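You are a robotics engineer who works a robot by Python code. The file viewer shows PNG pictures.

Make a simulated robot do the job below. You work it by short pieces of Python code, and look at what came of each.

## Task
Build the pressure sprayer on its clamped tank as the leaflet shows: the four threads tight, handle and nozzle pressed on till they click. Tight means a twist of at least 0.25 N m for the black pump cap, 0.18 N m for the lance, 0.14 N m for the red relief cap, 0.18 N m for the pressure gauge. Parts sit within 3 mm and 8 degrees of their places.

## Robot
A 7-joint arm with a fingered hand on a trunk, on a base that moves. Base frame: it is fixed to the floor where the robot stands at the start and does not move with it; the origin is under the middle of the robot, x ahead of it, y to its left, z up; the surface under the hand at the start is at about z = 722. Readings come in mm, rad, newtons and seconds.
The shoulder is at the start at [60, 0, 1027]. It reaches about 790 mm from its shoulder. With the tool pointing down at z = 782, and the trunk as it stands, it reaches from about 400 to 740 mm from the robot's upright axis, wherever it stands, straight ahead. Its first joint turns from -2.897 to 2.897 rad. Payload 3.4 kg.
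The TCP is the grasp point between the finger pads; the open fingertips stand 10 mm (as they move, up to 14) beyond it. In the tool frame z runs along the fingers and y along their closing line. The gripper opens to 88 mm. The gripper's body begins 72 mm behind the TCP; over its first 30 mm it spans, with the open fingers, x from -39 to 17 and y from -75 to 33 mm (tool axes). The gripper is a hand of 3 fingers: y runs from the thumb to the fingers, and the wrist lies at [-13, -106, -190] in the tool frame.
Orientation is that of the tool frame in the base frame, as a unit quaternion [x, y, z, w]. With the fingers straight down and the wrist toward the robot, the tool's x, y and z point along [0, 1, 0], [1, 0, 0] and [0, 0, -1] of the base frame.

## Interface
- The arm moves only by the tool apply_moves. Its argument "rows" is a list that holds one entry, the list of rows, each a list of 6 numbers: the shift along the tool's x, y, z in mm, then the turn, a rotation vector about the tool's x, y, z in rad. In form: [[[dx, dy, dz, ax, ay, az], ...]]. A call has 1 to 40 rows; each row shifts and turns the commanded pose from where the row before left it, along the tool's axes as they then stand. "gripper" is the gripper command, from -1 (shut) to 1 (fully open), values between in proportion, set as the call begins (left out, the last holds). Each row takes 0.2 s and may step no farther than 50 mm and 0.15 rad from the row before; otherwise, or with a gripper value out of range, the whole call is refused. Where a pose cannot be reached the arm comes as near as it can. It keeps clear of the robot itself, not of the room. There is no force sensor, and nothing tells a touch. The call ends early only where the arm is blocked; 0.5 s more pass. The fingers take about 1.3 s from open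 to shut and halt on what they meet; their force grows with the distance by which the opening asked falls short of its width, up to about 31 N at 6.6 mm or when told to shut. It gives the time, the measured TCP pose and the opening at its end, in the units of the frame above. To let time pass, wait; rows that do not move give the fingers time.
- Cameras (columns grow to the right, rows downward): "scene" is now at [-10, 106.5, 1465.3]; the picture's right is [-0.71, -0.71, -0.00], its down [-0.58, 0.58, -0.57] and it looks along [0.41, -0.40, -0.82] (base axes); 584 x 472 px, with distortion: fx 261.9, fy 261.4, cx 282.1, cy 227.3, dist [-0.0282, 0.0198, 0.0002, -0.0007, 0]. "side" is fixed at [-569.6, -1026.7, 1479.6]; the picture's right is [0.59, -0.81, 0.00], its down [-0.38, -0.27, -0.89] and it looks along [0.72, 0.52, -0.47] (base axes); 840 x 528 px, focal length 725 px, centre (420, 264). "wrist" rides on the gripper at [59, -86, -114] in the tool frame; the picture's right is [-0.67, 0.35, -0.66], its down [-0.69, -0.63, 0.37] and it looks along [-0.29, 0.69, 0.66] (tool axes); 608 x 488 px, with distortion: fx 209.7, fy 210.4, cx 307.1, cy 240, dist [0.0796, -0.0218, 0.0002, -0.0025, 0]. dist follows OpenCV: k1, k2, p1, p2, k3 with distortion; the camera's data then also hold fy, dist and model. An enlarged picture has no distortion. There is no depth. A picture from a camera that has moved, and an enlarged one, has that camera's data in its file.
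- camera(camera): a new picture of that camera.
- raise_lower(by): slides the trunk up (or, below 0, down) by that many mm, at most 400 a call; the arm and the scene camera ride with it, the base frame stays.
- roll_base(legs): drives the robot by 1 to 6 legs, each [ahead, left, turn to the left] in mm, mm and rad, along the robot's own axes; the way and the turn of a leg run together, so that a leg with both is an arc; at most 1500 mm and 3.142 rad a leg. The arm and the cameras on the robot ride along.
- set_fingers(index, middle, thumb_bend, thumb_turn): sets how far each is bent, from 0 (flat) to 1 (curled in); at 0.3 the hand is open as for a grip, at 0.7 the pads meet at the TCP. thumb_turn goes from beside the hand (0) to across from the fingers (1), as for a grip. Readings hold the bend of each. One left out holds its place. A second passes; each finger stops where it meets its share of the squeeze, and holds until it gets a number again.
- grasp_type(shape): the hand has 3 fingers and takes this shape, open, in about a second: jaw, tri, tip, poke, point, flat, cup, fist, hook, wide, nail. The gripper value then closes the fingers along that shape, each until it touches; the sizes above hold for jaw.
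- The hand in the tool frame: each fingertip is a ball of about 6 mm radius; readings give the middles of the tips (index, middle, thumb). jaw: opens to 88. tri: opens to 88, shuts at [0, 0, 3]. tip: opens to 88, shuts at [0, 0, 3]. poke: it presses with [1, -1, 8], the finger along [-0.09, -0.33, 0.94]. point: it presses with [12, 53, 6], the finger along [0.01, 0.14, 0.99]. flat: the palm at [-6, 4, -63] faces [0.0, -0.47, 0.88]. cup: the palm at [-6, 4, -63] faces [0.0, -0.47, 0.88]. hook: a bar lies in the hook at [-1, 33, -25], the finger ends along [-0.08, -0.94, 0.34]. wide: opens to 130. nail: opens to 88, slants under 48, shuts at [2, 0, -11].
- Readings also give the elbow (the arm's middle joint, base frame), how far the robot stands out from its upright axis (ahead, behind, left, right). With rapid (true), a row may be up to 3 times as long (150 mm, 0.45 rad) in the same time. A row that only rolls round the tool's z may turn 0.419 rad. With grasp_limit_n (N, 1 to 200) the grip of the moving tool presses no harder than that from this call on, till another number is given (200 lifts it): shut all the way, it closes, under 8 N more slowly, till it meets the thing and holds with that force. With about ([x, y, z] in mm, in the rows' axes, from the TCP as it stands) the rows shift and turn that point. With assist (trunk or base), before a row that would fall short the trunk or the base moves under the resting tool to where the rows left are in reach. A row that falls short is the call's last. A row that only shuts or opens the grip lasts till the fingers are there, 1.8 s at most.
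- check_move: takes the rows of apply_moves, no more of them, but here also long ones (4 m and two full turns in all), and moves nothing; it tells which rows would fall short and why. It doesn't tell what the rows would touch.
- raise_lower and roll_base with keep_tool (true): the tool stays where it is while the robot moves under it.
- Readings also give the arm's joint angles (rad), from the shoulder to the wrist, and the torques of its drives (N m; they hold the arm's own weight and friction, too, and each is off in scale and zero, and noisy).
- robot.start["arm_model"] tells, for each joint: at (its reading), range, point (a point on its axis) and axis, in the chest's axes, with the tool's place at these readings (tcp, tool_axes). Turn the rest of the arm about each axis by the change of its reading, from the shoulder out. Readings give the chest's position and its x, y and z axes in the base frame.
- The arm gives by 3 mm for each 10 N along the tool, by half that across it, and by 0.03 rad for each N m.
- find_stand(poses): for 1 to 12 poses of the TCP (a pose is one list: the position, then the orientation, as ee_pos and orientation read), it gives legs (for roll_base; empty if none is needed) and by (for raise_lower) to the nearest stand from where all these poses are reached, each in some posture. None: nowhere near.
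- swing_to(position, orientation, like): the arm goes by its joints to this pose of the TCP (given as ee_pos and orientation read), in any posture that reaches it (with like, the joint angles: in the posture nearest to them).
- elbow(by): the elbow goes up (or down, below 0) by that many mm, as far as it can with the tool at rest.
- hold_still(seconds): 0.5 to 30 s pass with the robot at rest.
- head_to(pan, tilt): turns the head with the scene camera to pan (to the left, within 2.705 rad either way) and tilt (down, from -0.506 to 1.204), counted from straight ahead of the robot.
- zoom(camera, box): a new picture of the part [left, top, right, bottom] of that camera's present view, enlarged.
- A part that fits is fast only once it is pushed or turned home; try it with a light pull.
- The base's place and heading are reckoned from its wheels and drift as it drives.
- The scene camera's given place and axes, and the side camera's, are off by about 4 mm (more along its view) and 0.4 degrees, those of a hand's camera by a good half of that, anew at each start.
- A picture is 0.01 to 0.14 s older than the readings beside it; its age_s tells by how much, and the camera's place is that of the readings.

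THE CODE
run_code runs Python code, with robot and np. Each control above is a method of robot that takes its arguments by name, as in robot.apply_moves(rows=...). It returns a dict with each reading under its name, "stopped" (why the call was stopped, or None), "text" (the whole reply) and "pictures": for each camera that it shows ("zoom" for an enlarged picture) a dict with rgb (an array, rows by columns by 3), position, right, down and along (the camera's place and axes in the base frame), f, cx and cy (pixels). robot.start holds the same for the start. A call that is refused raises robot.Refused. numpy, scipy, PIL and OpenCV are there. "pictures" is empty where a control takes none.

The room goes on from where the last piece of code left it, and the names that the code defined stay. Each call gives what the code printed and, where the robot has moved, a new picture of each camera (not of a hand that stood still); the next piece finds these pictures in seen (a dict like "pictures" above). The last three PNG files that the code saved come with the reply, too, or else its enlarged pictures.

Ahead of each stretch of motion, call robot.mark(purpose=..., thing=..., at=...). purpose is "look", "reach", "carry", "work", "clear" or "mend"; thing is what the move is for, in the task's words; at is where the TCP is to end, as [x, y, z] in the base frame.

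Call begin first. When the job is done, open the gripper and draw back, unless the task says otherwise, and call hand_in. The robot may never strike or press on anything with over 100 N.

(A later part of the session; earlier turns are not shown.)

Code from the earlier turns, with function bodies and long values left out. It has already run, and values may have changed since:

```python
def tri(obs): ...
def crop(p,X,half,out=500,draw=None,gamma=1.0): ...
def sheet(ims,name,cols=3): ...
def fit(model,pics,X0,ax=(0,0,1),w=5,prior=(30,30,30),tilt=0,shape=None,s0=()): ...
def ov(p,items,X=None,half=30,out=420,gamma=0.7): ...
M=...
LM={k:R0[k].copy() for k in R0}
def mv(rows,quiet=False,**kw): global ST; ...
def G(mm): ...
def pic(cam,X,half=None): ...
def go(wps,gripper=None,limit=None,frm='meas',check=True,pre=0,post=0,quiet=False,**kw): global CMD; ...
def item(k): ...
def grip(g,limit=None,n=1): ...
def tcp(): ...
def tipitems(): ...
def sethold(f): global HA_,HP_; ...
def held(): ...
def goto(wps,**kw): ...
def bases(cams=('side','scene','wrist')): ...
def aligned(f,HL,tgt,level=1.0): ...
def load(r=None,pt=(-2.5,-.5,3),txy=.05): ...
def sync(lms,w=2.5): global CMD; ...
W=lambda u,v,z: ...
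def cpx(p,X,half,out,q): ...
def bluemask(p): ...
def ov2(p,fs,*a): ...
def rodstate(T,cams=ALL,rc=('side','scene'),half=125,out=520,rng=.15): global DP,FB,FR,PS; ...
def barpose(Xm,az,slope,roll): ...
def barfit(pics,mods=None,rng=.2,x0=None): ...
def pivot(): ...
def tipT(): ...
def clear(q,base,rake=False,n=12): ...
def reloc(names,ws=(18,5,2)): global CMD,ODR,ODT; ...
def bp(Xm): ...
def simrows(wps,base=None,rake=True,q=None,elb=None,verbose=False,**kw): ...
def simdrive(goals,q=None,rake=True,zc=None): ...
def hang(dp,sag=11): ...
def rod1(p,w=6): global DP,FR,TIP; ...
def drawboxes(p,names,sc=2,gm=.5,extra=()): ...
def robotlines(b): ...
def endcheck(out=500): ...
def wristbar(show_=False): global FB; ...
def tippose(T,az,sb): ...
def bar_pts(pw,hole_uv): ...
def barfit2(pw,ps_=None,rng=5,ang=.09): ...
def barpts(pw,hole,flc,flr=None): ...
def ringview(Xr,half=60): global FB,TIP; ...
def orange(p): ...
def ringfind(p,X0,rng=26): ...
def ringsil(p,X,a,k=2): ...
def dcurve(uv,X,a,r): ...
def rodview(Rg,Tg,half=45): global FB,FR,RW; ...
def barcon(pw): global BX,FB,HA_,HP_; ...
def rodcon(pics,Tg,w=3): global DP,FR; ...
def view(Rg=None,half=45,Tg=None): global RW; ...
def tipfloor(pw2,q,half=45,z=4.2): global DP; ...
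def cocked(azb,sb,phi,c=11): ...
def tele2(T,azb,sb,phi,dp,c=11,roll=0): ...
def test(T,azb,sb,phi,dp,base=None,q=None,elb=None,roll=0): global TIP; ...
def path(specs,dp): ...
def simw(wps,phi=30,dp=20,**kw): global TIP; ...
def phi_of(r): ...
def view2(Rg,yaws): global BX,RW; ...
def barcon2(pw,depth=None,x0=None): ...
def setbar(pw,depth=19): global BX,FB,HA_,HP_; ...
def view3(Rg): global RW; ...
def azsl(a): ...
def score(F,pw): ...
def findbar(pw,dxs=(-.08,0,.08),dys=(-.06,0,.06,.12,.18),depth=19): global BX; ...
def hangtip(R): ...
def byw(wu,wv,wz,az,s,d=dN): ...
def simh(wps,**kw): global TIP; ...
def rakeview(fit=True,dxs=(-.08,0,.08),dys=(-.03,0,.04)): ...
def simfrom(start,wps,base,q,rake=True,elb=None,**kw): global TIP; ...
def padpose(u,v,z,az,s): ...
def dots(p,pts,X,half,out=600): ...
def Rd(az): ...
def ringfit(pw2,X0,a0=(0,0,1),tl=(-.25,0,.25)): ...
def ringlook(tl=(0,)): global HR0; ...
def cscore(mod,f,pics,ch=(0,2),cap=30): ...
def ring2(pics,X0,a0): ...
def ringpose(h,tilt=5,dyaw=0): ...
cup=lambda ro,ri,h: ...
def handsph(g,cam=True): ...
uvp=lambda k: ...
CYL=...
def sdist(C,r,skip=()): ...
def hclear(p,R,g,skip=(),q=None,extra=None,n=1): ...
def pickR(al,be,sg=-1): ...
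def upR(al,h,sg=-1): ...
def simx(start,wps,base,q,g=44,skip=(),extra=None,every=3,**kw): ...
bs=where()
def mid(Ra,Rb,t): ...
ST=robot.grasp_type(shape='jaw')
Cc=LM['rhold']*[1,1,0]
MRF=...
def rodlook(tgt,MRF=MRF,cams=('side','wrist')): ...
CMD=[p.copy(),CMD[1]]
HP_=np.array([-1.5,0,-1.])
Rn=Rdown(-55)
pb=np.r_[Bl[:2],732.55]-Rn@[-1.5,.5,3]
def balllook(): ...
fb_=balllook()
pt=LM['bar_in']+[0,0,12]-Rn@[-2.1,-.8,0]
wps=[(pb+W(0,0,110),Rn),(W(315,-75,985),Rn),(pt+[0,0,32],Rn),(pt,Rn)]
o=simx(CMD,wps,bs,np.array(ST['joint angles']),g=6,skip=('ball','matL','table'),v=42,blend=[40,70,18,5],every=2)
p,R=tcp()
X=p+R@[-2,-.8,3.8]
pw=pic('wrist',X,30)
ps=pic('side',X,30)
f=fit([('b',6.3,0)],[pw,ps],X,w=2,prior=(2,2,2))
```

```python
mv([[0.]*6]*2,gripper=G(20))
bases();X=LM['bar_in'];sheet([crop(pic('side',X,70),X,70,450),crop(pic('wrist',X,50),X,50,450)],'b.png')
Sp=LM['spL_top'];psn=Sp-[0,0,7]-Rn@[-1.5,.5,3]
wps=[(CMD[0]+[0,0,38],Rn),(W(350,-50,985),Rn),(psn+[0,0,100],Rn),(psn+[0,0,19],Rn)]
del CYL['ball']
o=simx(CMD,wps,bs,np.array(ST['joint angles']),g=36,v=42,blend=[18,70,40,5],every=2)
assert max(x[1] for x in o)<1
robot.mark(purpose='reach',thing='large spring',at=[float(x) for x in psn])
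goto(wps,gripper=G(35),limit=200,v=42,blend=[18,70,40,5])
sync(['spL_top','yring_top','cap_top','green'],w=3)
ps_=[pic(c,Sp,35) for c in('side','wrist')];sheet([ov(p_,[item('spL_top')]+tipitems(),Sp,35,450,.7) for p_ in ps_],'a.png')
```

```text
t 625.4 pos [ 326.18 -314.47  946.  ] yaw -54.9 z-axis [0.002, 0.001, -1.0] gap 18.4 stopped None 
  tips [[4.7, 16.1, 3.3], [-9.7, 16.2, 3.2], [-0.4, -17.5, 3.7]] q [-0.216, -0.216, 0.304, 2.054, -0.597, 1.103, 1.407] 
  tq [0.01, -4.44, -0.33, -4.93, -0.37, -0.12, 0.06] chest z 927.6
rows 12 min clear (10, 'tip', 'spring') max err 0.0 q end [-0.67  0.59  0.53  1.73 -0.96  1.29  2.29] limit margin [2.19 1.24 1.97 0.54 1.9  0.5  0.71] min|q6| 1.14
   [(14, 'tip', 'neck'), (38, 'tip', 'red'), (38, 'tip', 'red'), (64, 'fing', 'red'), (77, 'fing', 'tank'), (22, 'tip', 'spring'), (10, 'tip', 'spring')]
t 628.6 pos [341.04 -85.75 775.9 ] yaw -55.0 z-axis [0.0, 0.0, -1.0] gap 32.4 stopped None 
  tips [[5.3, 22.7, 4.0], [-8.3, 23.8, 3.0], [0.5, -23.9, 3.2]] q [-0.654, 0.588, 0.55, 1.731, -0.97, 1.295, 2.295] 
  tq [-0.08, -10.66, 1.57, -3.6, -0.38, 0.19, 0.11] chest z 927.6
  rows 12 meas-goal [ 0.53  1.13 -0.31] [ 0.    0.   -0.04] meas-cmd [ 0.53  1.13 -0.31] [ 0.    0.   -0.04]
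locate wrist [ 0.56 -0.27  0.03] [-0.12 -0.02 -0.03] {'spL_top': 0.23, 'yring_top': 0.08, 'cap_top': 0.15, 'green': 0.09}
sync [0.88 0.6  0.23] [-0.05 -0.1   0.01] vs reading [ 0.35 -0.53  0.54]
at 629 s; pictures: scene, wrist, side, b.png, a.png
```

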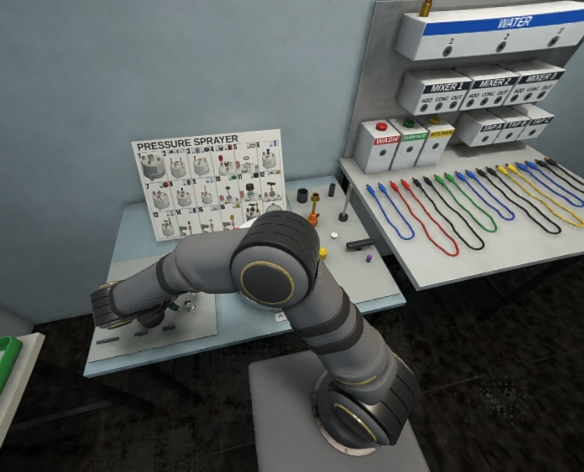

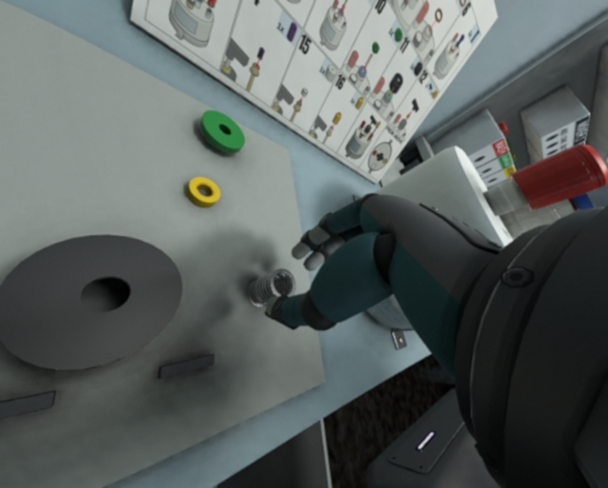

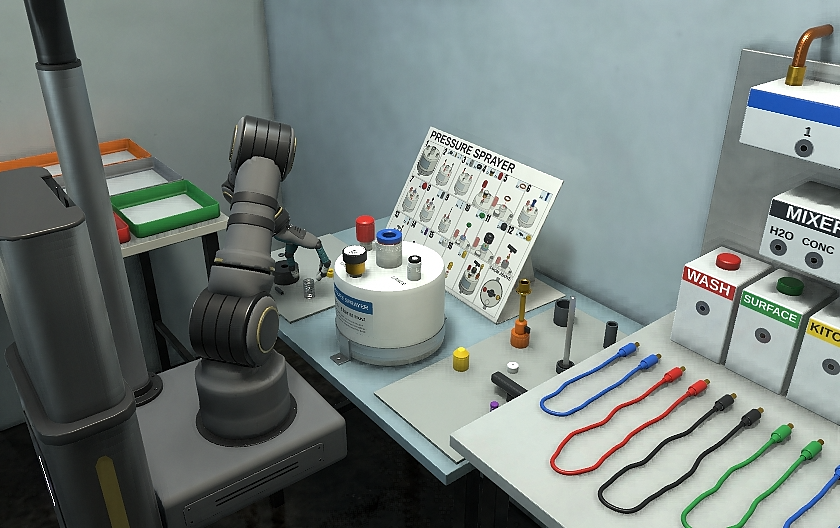

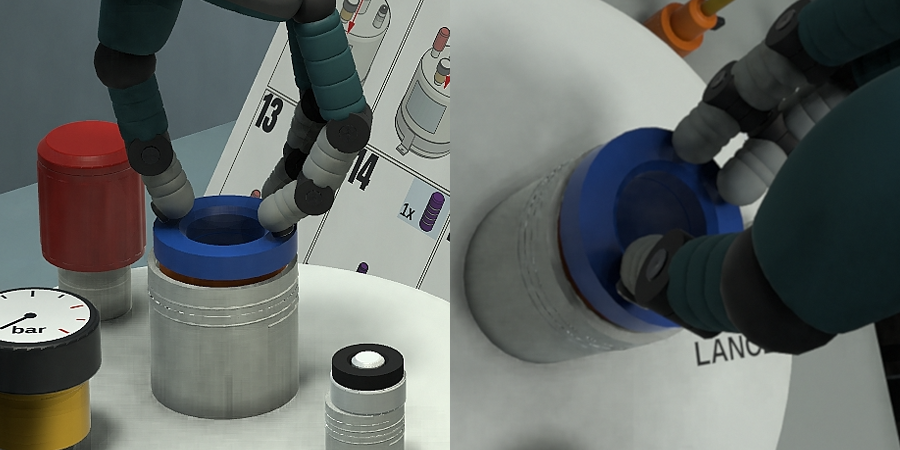

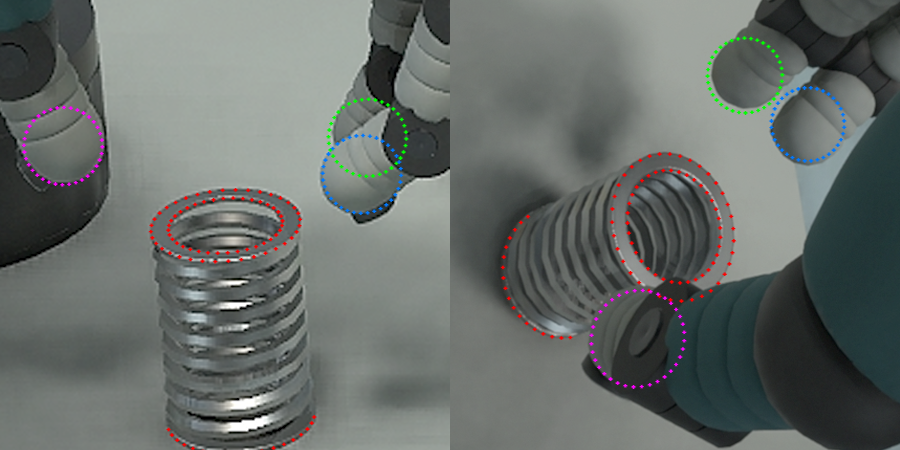

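```python
goto([(psn,Rn)],v=8,vend=.3)
grip(-1,limit=4)
bases(('wrist',));p,R=tcp();pw=pic('wrist',Sp,30);ps=pic('side',Sp-[0,0,12],35)
MS={'side':[('c',11.5,0,'f'),('c',8.8,0,'a'),('c',11.5,-34.5,'n'),('s',11.4,-17,-33)],'wrist':[('c',8.8,0,'f'),('c',11.5,0,(-170,-30)),('c',11.5,-34.5,(-85,10))]}
f=fit(MS,[pw,ps],Sp,w=2,prior=(2,2,1),tilt=.05);sethold(f)
pt=LM['bar_in']+[0,0,34.5+6]-Rn@HP_
wps=[(psn+W(0,0,100),Rn),(W(355,-55,1010),Rn),(pt+[0,0,28],Rn),(pt,Rn)]
del CYL['spring']
o=simx(CMD,wps,bs,np.array(ST['joint angles']),g=20,extra=np.array([[-1.5,.5,20,12.]]),v=42,blend=[40,70,16,5],every=2)
assert max(x[1] for x in o)<1 and ST['finger_gap']>10
robot.mark(purpose='carry',thing='large spring',at=[float(x) for x in pt-[0,0,24]])
goto(wps,v=42,blend=[40,70,16,5],acc=.28,vend=.28)
sync(['red_in','gauge_in','lance_top'],w=3)
X,a=held();PS={c:pic(c,X-[0,0,18],35) for c in('side','wrist')}
f=fit(MS,list(PS.values()),X,a,w=2.5,prior=(3,3,3),tilt=.2);f=fit(MS,list(PS.values()),f['X'],f['ax'],w=1,prior=(3,3,3),tilt=.2);sethold(f);print(f['ax'],'bottom',f['X']-34.5*f['ax']-LM['bar_in'])
sheet([ov2(p_,[f,item('bar_in')],X-[0,0,20],35,550,.7) for p_ in PS.values()],'a.png')
```

```text
t 629.9 pos [341.33 -86.55 757.1 ] yaw -54.9 z-axis [0.0, 0.0, -1.0] gap 32.4 stopped None 
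  tips [[5.3, 22.7, 4.0], [-8.3, 23.8, 3.0], [0.5, -23.9, 3.2]] q [-0.67, 0.628, 0.531, 1.74, -0.995, 1.265, 2.334] 
  tq [0.15, -10.43, 1.47, -3.57, -0.39, 0.21, 0.11] chest z 927.6
  rows 5 meas-goal [0.03 0.19 0.47] [0.   0.   0.07] meas-cmd [0.03 0.19 0.47] [0.   0.   0.07]
t 631.7 pos [341.33 -86.65 757.3 ] yaw -54.9 z-axis [0.0, 0.0, -1.0] gap 14.5 stopped None 
  tips [[5.5, 14.1, 4.0], [-10.2, 14.9, 3.0], [-0.8, -14.8, 2.8]] q [-0.67, 0.628, 0.531, 1.74, -0.995, 1.264, 2.334] 
  tq [-0.05, -11.34, 1.93, -3.48, -0.23, 0.38, 0.1] chest z 927.6
in hand [-1.86  0.3  -3.57] [0.022, 0.014, -1.0] inl 0.62
rows 13 min clear (4, 'part', 'neck') max err 0.0 q end [-0.27 -0.23  0.26  1.99 -0.58  1.18  1.36] limit margin [2.2  1.23 1.96 0.58 1.88 0.45 0.69] min|q6| 1.18
   [(12, 'part', 'matL'), (78, 'part', 'cap'), (72, 'fing', 'red'), (71, 'tip', 'red'), (36, 'part', 'red'), (33, 'part', 'neck'), (4, 'part', 'neck'), (4, 'part', 'neck')]
t 635.0 pos [ 323.19 -313.55  973.7 ] yaw -55.0 z-axis [0.002, 0.001, -1.0] gap 14.8 stopped None 
  tips [[5.5, 14.1, 4.0], [-10.2, 14.9, 3.0], [-0.8, -14.8, 2.8]] q [-0.215, -0.237, 0.302, 1.986, -0.567, 1.173, 1.347] 
  tq [0.0, -4.77, -0.2, -4.81, -0.43, -0.24, 0.11] chest z 927.3
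  rows 14 meas-goal [-1.63 -0.29  1.28] [ 0.03 -0.11 -0.04] meas-cmd [-1.63 -0.3   1.28] [ 0.03 -0.11 -0.04]
locate wrist [-0.01  0.13  0.06] [-0.02  0.03  0.03] {'red_in': 0.05, 'gauge_in': 0.01, 'lance_top': 0.02}
sync [-1.67 -0.29  1.16] [ 0.05 -0.11  0.01] vs reading [-0.03  0.01 -0.12]
in hand [-1.24  0.07 -4.12] [0.024, -0.004, -1.0] inl 0.69
[0.02 0.02 1.  ] bottom [-1.88 -0.4   7.06]
at 635 s; pictures: scene, wrist, side, a.png
```

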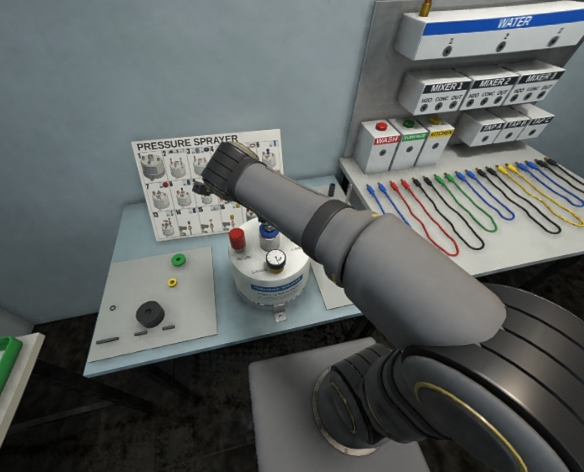

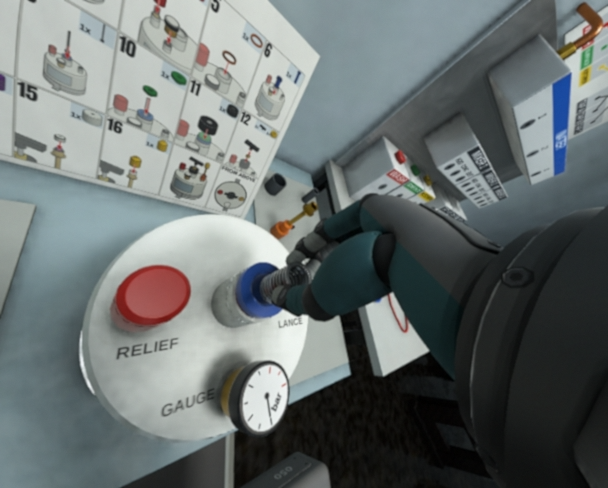

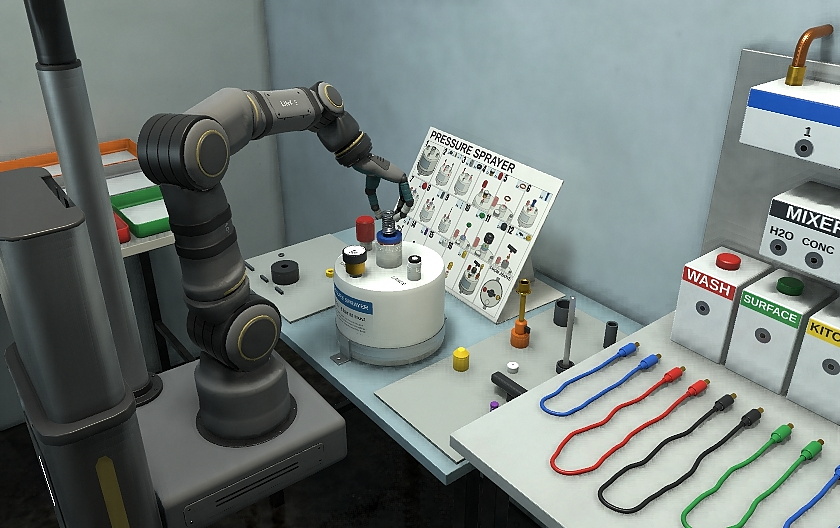

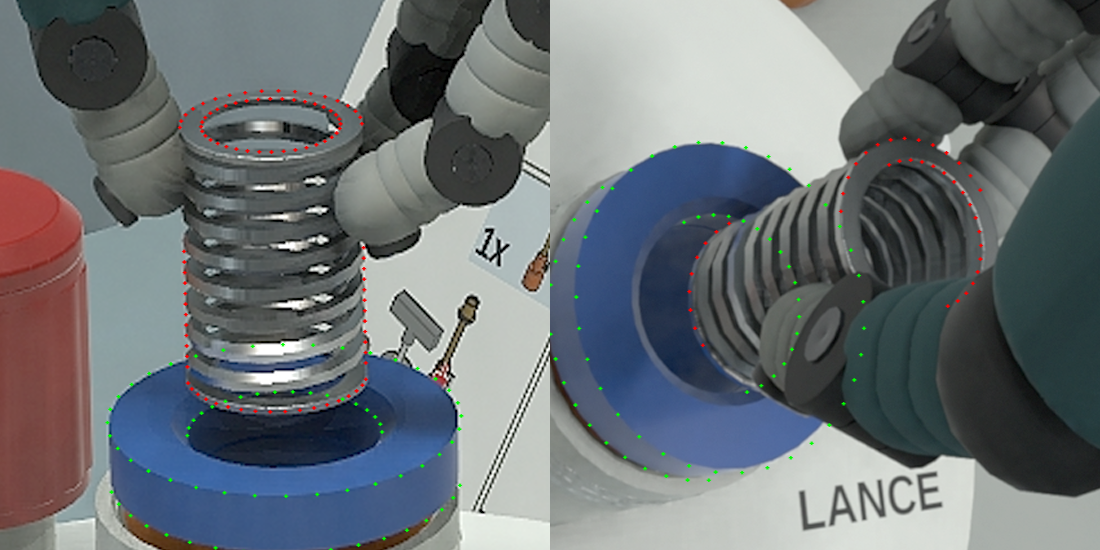

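```python
p1,R1_=aligned(f,34.5,LM['bar_in']+[0,0,3],.6)
go([(p1,R1_),(p1-[0,0,20.5],R1_)],frm='cmd',v=7,blend=2,vend=.35)
robot.mark(purpose='clear',thing='large spring',at=[float(x) for x in CMD[0]+[0,0,40]])
mv([[0.]*6]*2,gripper=G(28))
bases();X=LM['bar_in'];sheet([crop(pic('side',X,50),X,50,450),crop(pic('wrist',X,50),X,50,450)],'b.png')
ps_=[pic(c,LM['rod']-[0,0,50],75) for c in('side',)]+[pic('scene',LM['rod']-[0,0,50],75)]
sheet([ov(p_,[item('rod')],LM['rod']-[0,0,50],75,450) for p_ in ps_],'a.png')
```

```text
t 636.6 pos [ 323.5  -312.25  949.3 ] yaw -54.9 z-axis [0.008, 0.013, -1.0] gap 14.8 stopped None 
  tips [[5.5, 14.1, 4.0], [-10.2, 14.9, 3.0], [-0.8, -14.8, 2.8]] q [-0.209, -0.23, 0.305, 2.056, -0.581, 1.098, 1.4] 
  tq [0.22, -3.92, -0.37, -4.83, -0.46, -0.25, 0.11] chest z 927.3
  rows 6 meas-goal [-1.25  1.19  0.25] [0.19 0.07 0.07] meas-cmd [-1.25  1.19  0.25] [0.19 0.07 0.07]
t 638.2 pos [ 323.8  -312.26  949.2 ] yaw -54.9 z-axis [0.008, 0.013, -1.0] gap 24.8 stopped None 
  tips [[4.5, 20.0, 4.3], [-9.2, 20.2, 3.1], [0.0, -21.2, 2.6]] q [-0.209, -0.229, 0.305, 2.056, -0.581, 1.098, 1.4] 
  tq [0.17, -4.31, -0.35, -4.94, -0.36, -0.14, 0.08] chest z 927.3
at 638 s; pictures: scene, wrist, side, b.png, a.png
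```

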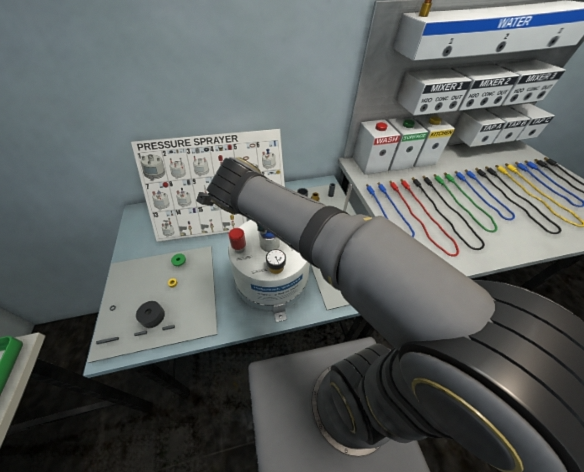

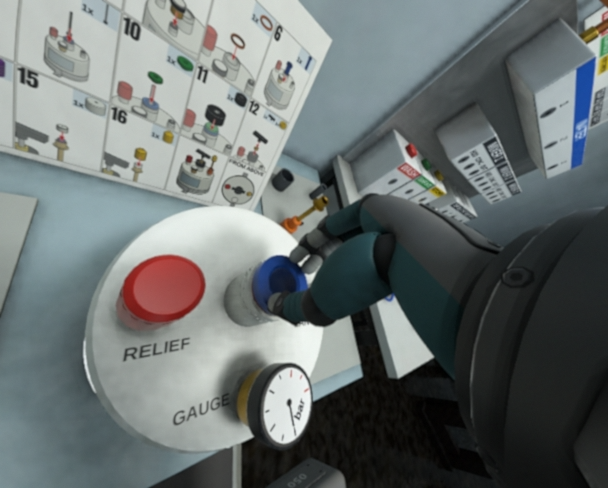

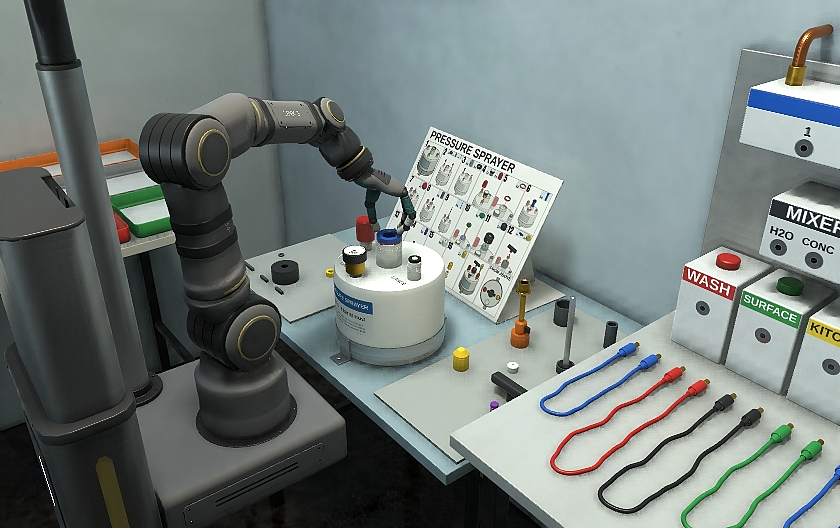

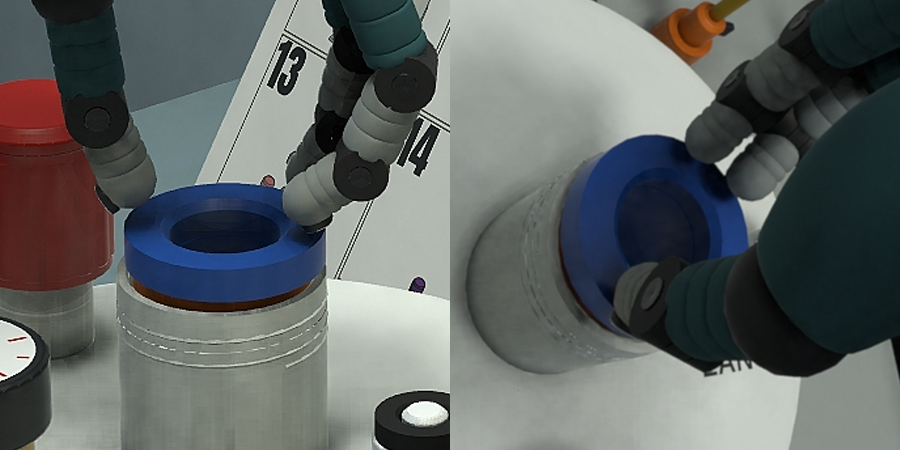

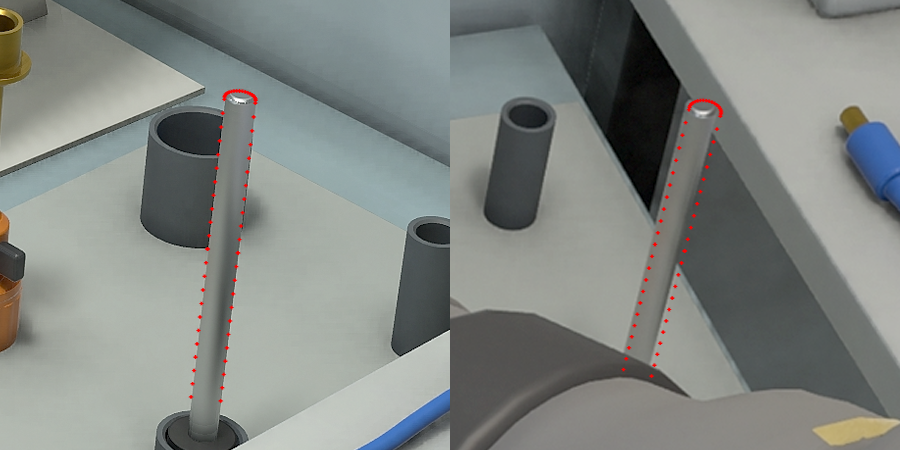

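```python
LM['rod']=fit(M['rod'],ps_,LM['rod'],w=2,prior=(2,2,.5),tilt=.01)['X'];print(LM['rod']-Cc)
pv=LM['bar_in']*[1,1,0]+[0,0,968]-Rn@[59,-86,0]
robot.mark(purpose='reach',thing='piston rod',at=[float(x) for x in LM['rod']-[0,0,9]])
goto([(CMD[0]+[0,0,19],Rn),(pv,Rn)],v=42,blend=15,vend=.5,acc=.4)
sync(['gauge_in','lance_top','bar_in'],w=3)
X=LM['bar_in']-[0,0,85];pw=pic('wrist',X,25);c=crop(pw,X,22,600,gamma=.45)
sheet([c,ov(pw,[dict(X=X,ax=(0,0,1),model=[('c',11.5,0,'a'),('c',8.8,0,'a')]),dict(X=X-[0,0,30],ax=(0,0,1),model=[('b',6.3,0)])],X,22,600,.45)],'a.png')
```

```text
[  1.61   0.35 872.17]
t 639.7 pos [ 324.41 -418.96  967.6 ] yaw -54.9 z-axis [-0.001, 0.004, -1.0] gap 24.2 stopped None 
  tips [[4.5, 20.0, 4.3], [-9.2, 20.2, 3.1], [0.6, -19.5, 2.7]] q [-0.099, -0.248, 0.079, 2.026, -0.545, 0.977, 1.063] 
  tq [0.54, -4.17, -0.3, -5.04, -0.35, -0.37, 0.03] chest z 927.3
  rows 5 meas-goal [-1.04  0.99 -0.25] [0.22 0.07 0.07] meas-cmd [-1.04  0.99 -0.25] [0.22 0.07 0.07]
locate wrist [-0.07 -0.4   0.21] [-0.09  0.03 -0.  ] {'lance_top': 0.04, 'bar_in': 0.03}
sync [-0.37  0.84 -0.28] [0.22 0.01 0.14] vs reading [ 0.67 -0.15 -0.03]
at 640 s; pictures: scene, wrist, side, a.png
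```

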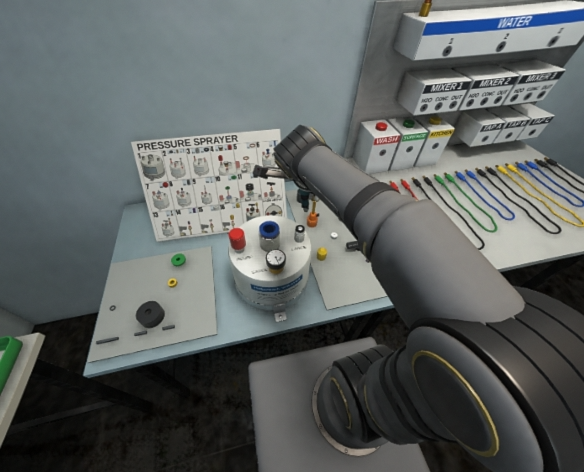

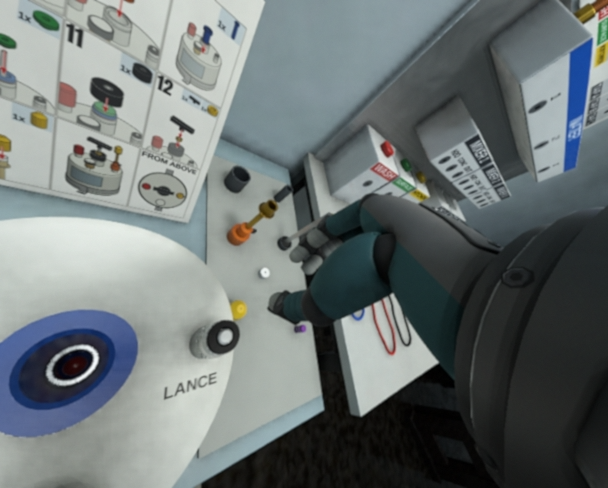

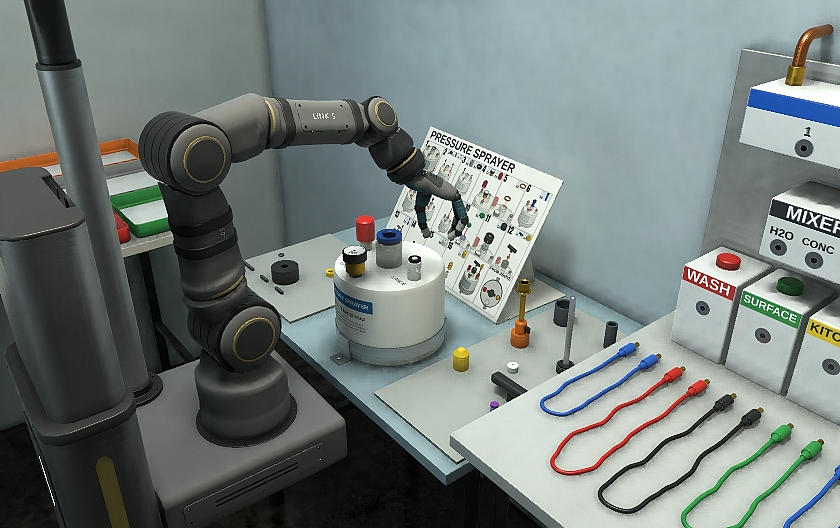

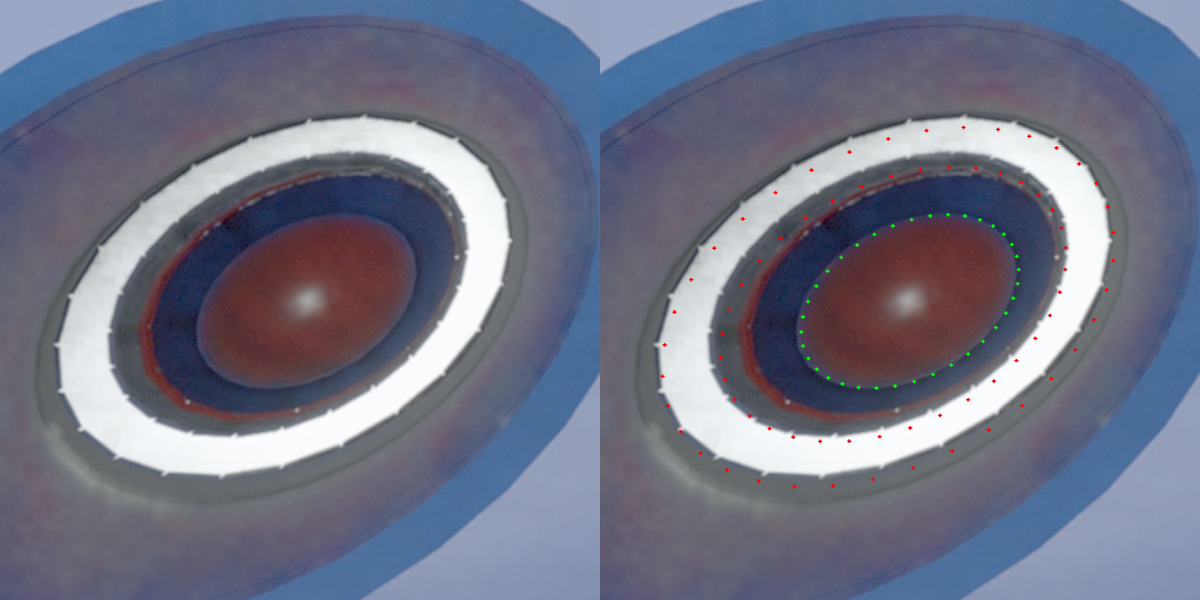

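```python
LM['rod']=Cc+[.8,.2,875.2];Rt_=LM['rod'];prd=Rt_-[0,0,13]-Rn@[-1.2,1,3]
wps=[(prd+W(-20,30,85),Rn),(prd+[0,0,24],Rn)]
o=simx(CMD,wps,bs,np.array(ST['joint angles']),g=25,v=42,blend=40,every=2)
goto(wps,v=42,blend=40,acc=.45)
sync(['lance_top','disc','bhold','nozzle'],w=3)
MRt={'side':[('c',4.9,-.8,(80,280)),('s',5,-2,-50),('s',5,-50,-125)],'wrist':[('c',4.9,-.8,(80,280)),('s',5,-25,-70),('s',5,-70,-125)]}
ps_=[pic(c,Rt_-[0,0,55],80) for c in('side','wrist')];fr=fit(MRt,ps_,Rt_,w=2,prior=(2,2,2),tilt=.02);print(fr['X']-Cc,fr['ax'],fr['inl'])
sheet([ov2(p_,[fr]+tipitems(),Rt_-[0,0,10],40,500,.7) for p_ in ps_],'a.png')
```

```text
rows 9 min clear (11, 'tip', 'rod') max err 0.0 q end [ 0.19  0.4  -0.11  1.53 -0.31  0.63  0.58] limit margin [2.67 1.24 2.45 0.55 2.32 1.05 1.96] min|q6| 0.63
   [(44, 'tip', 'lport'), (87, 'tip', 'lport'), (88, 'tip', 'rod'), (36, 'tip', 'rod'), (11, 'tip', 'rod'), (11, 'tip', 'rod')]
t 642.2 pos [ 413.77 -626.25  888.9 ] yaw -55.0 z-axis [0.0, 0.0, -1.0] gap 24.2 stopped None 
  tips [[4.5, 20.0, 4.3], [-9.2, 20.2, 3.1], [0.6, -19.5, 2.7]] q [0.162, 0.403, -0.145, 1.524, -0.291, 0.634, 0.567] 
  tq [0.02, -11.4, -0.39, -4.89, -0.1, -0.43, 0.07] chest z 927.3
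  rows 8 meas-goal [ 1.27  0.39 -0.3 ] [ 0.    0.   -0.04] meas-cmd [ 1.27  0.39 -0.3 ] [ 0.    0.   -0.04]
locate wrist [0.02 0.56 0.52] [ 0.04 -0.02  0.12] {'lance_top': 0.02, 'disc': 0.03, 'bhold': 0.09}
sync [ 0.68  0.01 -0.79] [-0.03  0.11  0.  ] vs reading [-0.59 -0.37 -0.49]
[  1.62   0.38 875.52] [0. 0. 1.] 0.9044117647058824
at 642 s; pictures: scene, wrist, side, a.png
```

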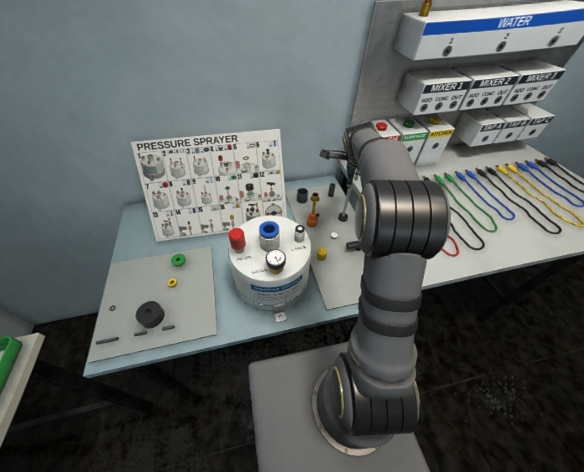

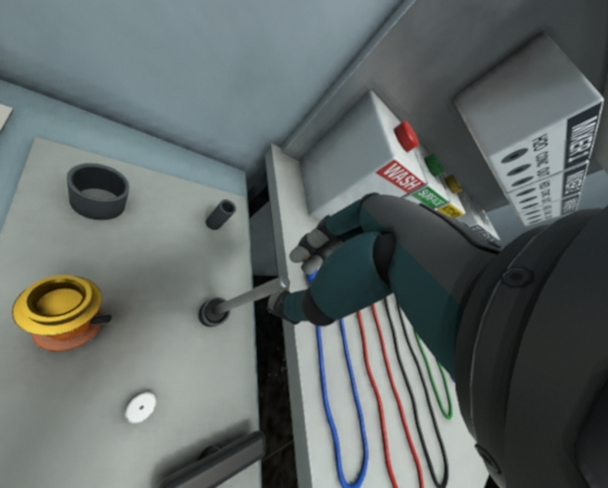

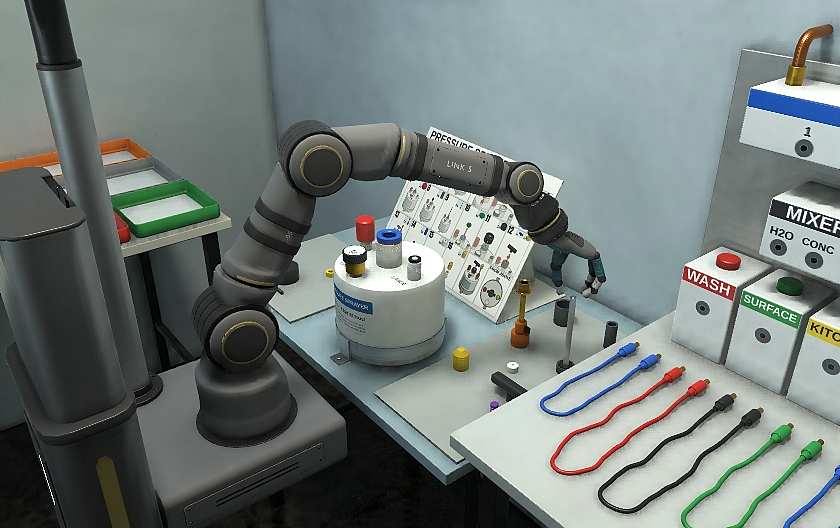

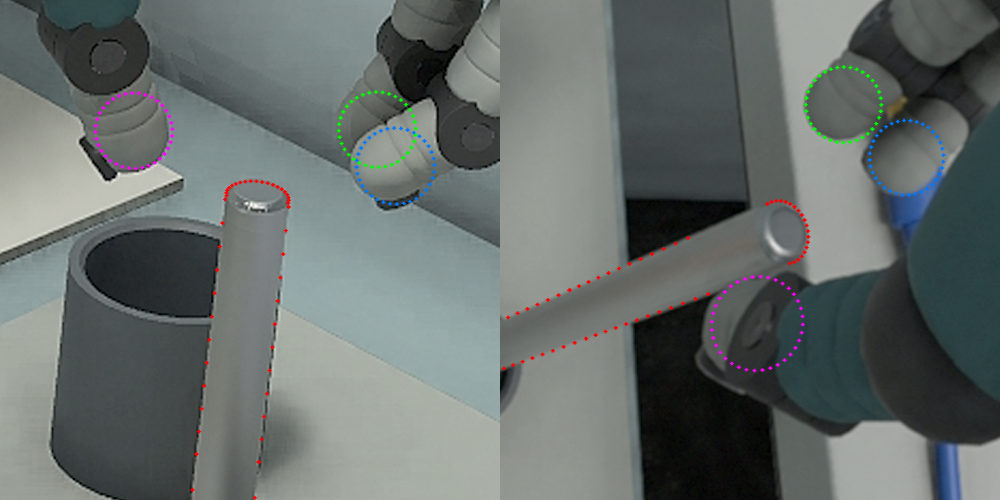

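```python
Rt_=fr['X'];prd=Rt_-[0,0,14]-Rn@[-1.2,.5,3]
goto([(prd,Rn)],v=9,vend=.3)
grip(-1,limit=6)
HP_=np.array([-1.2,.5,-11.]);HA_=np.array([0,0,-1.])
pt=LM['bar_in']+[0,0,149.5+8]-Rn@HP_
wps=[(prd+W(0,0,40),Rn),(prd+W(-45,50,215),Rn),(pt+W(15,-40,22),Rn),(pt+[0,0,15],Rn),(pt,Rn)]
del CYL['rod']
o=simx(CMD,wps,bs,np.array(ST['joint angles']),g=6,extra=np.array([[-1.2,.5,z,r_] for z,r_ in((40,5),(80,5),(127,12))]),skip=('rhold','matR'),v=38,blend=[15,70,25,8,5],every=2)
assert max(x[1] for x in o)<1
robot.mark(purpose='carry',thing='piston rod',at=[float(x) for x in pt-[0,0,92]])
goto(wps,v=38,blend=[15,70,25,8,5],acc=.25,vend=.2)
sync(['red_in','gauge_in','lance_top'],w=3)
X,a=held();c0=X-[0,0,90];ps_=[pic(c,c0,85) for c in('side','wrist')]
f=fit(MRF,ps_,X,a,w=5,prior=(4,4,3),tilt=.1);f=fit(MRF,ps_,f['X'],f['ax'],w=1,prior=(4,4,3),tilt=.1);sethold(f);print(f['ax'].round(3).tolist(),'bottom',f['X']-149.5*f['ax']-LM['bar_in'])
sheet([ov2(p_,[f],c0,85,600,.7) for p_ in ps_],'a.png')
```

```text
t 643.6 pos [ 413.27 -627.15  865.  ] yaw -54.9 z-axis [-0.003, 0.001, -1.0] gap 24.2 stopped None 
  tips [[4.5, 20.0, 4.3], [-9.2, 20.2, 3.1], [0.6, -19.5, 2.7]] q [0.152, 0.431, -0.157, 1.56, -0.305, 0.572, 0.595] 
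  tq [0.25, -10.64, -0.68, -4.75, -0.09, -0.52, 0.09] chest z 927.3
  rows 5 meas-goal [-0.34 -0.28  0.48] [0.08 0.14 0.07] meas-cmd [-0.34 -0.28  0.48] [0.08 0.14 0.07]
t 645.0 pos [ 413.27 -626.95  864.5 ] yaw -55.0 z-axis [-0.001, 0.002, -1.0] gap 0.9 stopped None 
  tips [[5.0, 1.8, 3.6], [-8.6, 9.9, 3.9], [1.1, -6.0, 2.5]] q [0.152, 0.431, -0.157, 1.562, -0.307, 0.569, 0.597] 
  tq [0.11, -11.14, -0.41, -5.19, -0.06, -0.43, 0.05] chest z 927.3
rows 15 min clear (7, 'part', 'neck') max err 0.0 q end [-0.2  -0.2   0.31  1.6  -0.53  1.46  1.15] limit margin [2.67 1.27 2.26 0.97 2.33 0.51 1.85] min|q6| 0.60
   [(16, 'part', 'table'), (61, 'part', 'ntop'), (62, 'part', 'lance'), (88, 'part', 'lance'), (99, 'part', 'tank'), (51, 'part', 'lport'), (26, 'part', 'neck'), (7, 'part', 'neck'), (7, 'part', 'neck')]
t 648.7 pos [ 323.4  -312.05 1060.3 ] yaw -54.9 z-axis [0.0, 0.0, -1.0] gap 0.6 stopped None 
  tips [[5.1, 0.9, 3.3], [-9.1, 9.2, 3.7], [-0.9, -6.7, 1.5]] q [-0.223, -0.209, 0.284, 1.684, -0.538, 1.407, 1.192] 
  tq [0.28, -4.16, -0.59, -3.94, -0.13, -0.12, 0.02] chest z 927.4
  rows 16 meas-goal [-1.22  1.57  1.54] [0.   0.   0.07] meas-cmd [-1.22  1.57  1.54] [0.   0.   0.07]
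locate wrist [ 0.04 -0.54  0.45] [-0.05 -0.06 -0.06] {'red_in': 0.03, 'gauge_in': 0.05, 'lance_top': 0.02}
sync [-0.57  1.02  1.58] [-0.06 -0.08  0.04] vs reading [ 0.66 -0.55  0.04]
in hand [ -3.59   1.57 -11.77] [0.021, -0.024, -0.999] inl 0.74
[0.002, 0.033, 0.999] bottom [ -1.82  -6.4  -13.46]
at 649 s; pictures: scene, wrist, side, a.png
```

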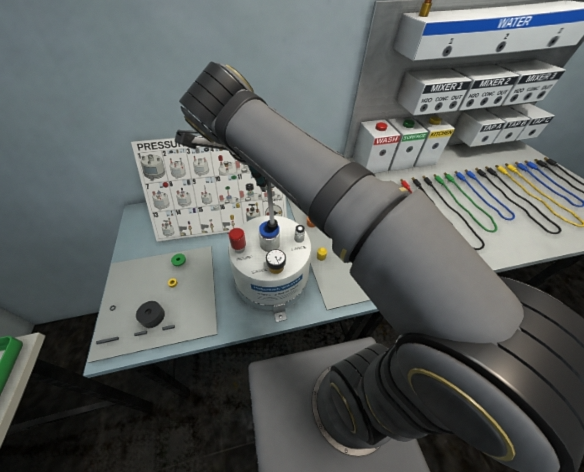

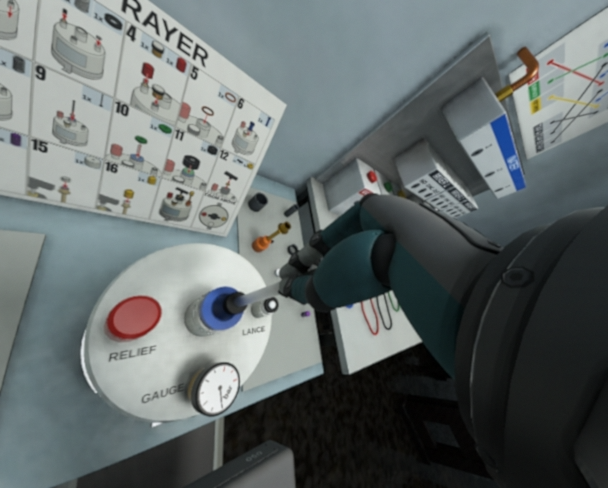

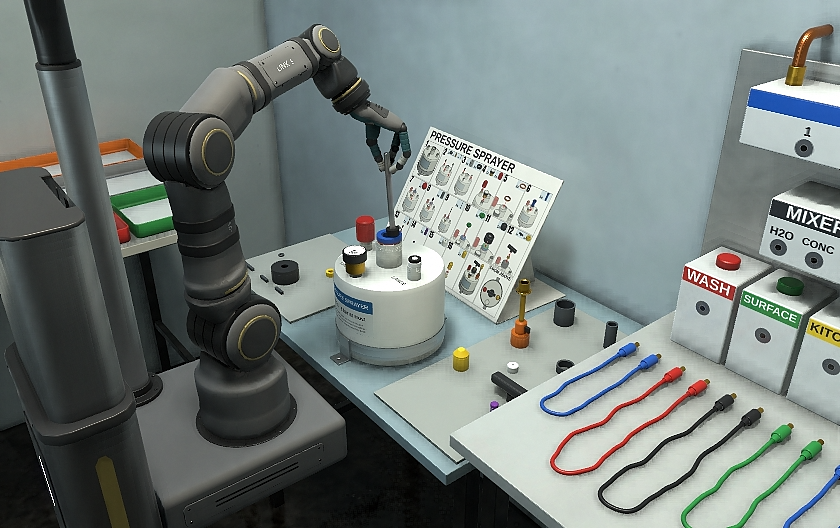

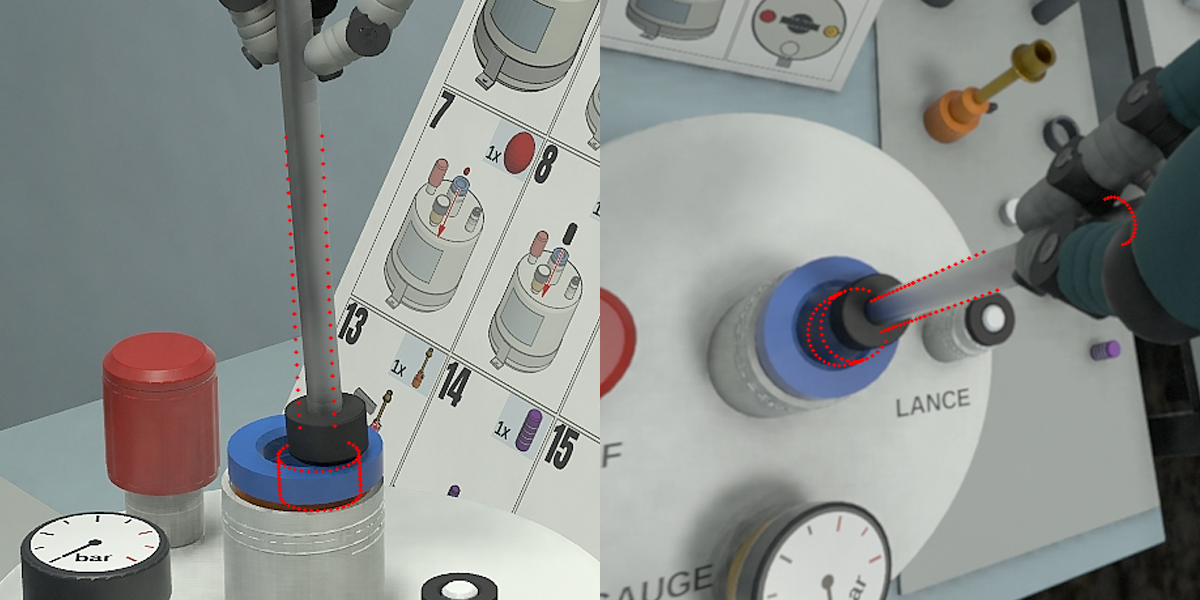

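```python
Xp,e=tri([(ps_[0],cpx(ps_[0],c0,85,600,(326,412))),(ps_[1],cpx(ps_[1],c0,85,600,(277,310)))]);p,R=tcp();a0=p+R@[-3.5,0,3]-Xp;a0/=np.linalg.norm(a0);print(Xp-LM['bar_in'],e,a0)
MRF2={'side':[('s',5,-50,-90),('s',5,-90,-128)]+M['rodfull'][2:],'wrist':[('s',5,-70,-100),('s',5,-100,-122)]+M['rodfull'][2:]}
f=fit(MRF2,ps_,Xp+a0*136.8,a0,w=2,prior=(4,4,3),tilt=.1);f=fit(MRF2,ps_,f['X'],f['ax'],w=1,prior=(4,4,3),tilt=.1);sethold(f);print(f['ax'].round(3).tolist(),'bottom',f['X']-149.5*f['ax']-LM['bar_in'],load())
pn_=[pic(c,LM['bar_in'],35) for c in('side','wrist')];fb=fit([('c',22.7,0,'n'),('c',22.7,-8,'n')],pn_,LM['bar_in'],w=2,prior=(2,2,1),tilt=.01);print('barrel',fb['X']-LM['neck'],fb['ax'])
sheet([ov2(p_,[f,fb],LM['bar_in']+[0,0,15],40,600,.7) for p_ in pn_],'a.png')
```

```text
[-0.08 -7.77 12.54] [np.float64(0.01426978029788948), np.float64(0.014269780297857497)] [-0.02  0.07  1.  ]
in hand [ -5.29  -0.67 -26.2 ] [0.005, -0.057, -0.998] inl 0.88
[-0.03, 0.051, 0.998] bottom [ 0.25 -8.18  1.15] [ 0.35  0.13  2.14 -0.02  0.   -0.03]
barrel [ 0.54 -1.03 11.23] [-0.  0.  1.]
at 649 s; pictures: a.png
```

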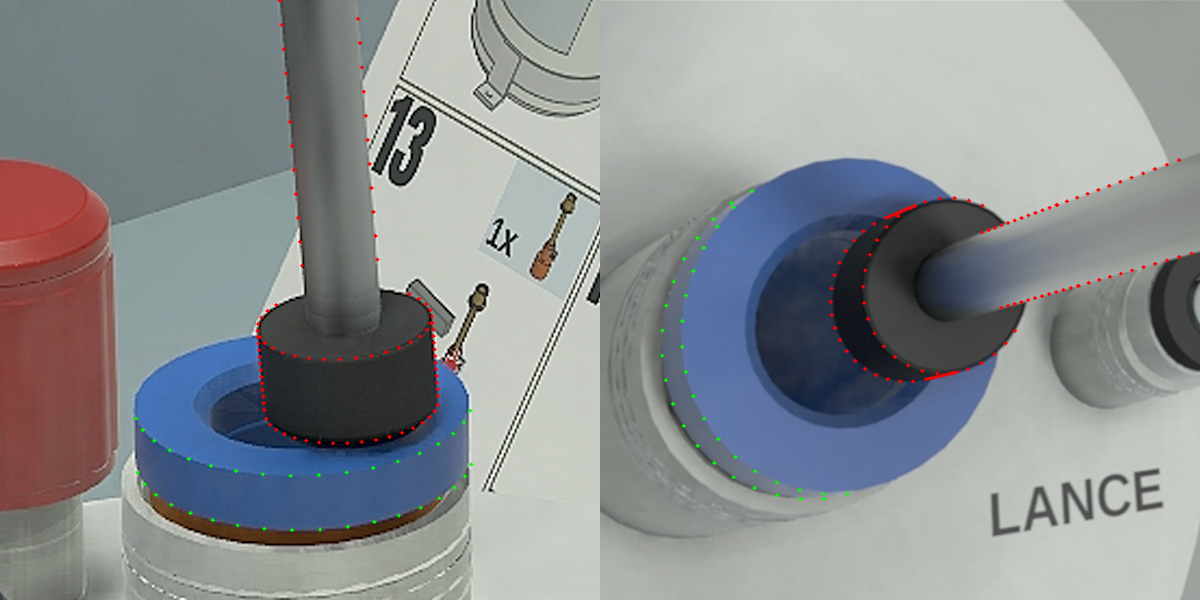

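```python
robot.mark(purpose='mend',thing='piston rod',at=[float(x) for x in CMD[0]+[0,5,5]])
go([(CMD[0]+[0,1,4],CMD[1]),(CMD[0]+[0,6,5],CMD[1])],frm='cmd',v=5,blend=2,acc=.6)
def rodlook2():
    global f
    sync(['red_in','gauge_in','lance_top'],w=3);X,a=held();c0=X-[0,0,100];ps_=[pic(c,c0,75) for c in('side','wrist')]
    f=fit(MRF2,ps_,X,a,w=5,prior=(4,4,3),tilt=.1);f=fit(MRF2,ps_,f['X'],f['ax'],w=1,prior=(4,4,3),tilt=.1);sethold(f);b=f['X']-149.5*f['ax'];print(f['ax'].round(3).tolist(),'bottom',b-LM['bar_in'])
    sheet([ov2(p_,[f],b+[0,0,15],40,550,.7) for p_ in ps_],'a.png')
rodlook2()
```

```text
t 649.7 pos [ 323.92 -307.76 1064.6 ] yaw -55.0 z-axis [0.002, 0.001, -1.0] gap 0.5 stopped None 
  tips [[5.1, 0.9, 3.3], [-9.1, 7.6, 2.9], [-1.8, -5.9, 2.1]] q [-0.229, -0.201, 0.295, 1.66, -0.539, 1.428, 1.197] 
  tq [-0.22, -4.97, -0.01, -5.17, -0.4, -0.16, 0.09] chest z 927.3
  rows 3 meas-goal [-0.13 -1.15 -0.74] [ 0.03 -0.11 -0.04] meas-cmd [-0.13 -1.15 -0.74] [ 0.03 -0.11 -0.04]
locate wrist [ 0.1  -0.05  0.47] [-0.02  0.02 -0.01] {'red_in': 0.25, 'gauge_in': 0.09, 'lance_top': 0.05}
sync [ 0.01 -1.55 -0.99] [ 0.04 -0.13 -0.03] vs reading [ 0.15 -0.4  -0.24]
in hand [ -2.13  -4.8  -20.54] [0.012, -0.054, -0.998] inl 0.77
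[-0.024, 0.05, 0.998] bottom [-0.43  1.51 -0.54]
at 650 s; pictures: scene, wrist, side, a.png
```

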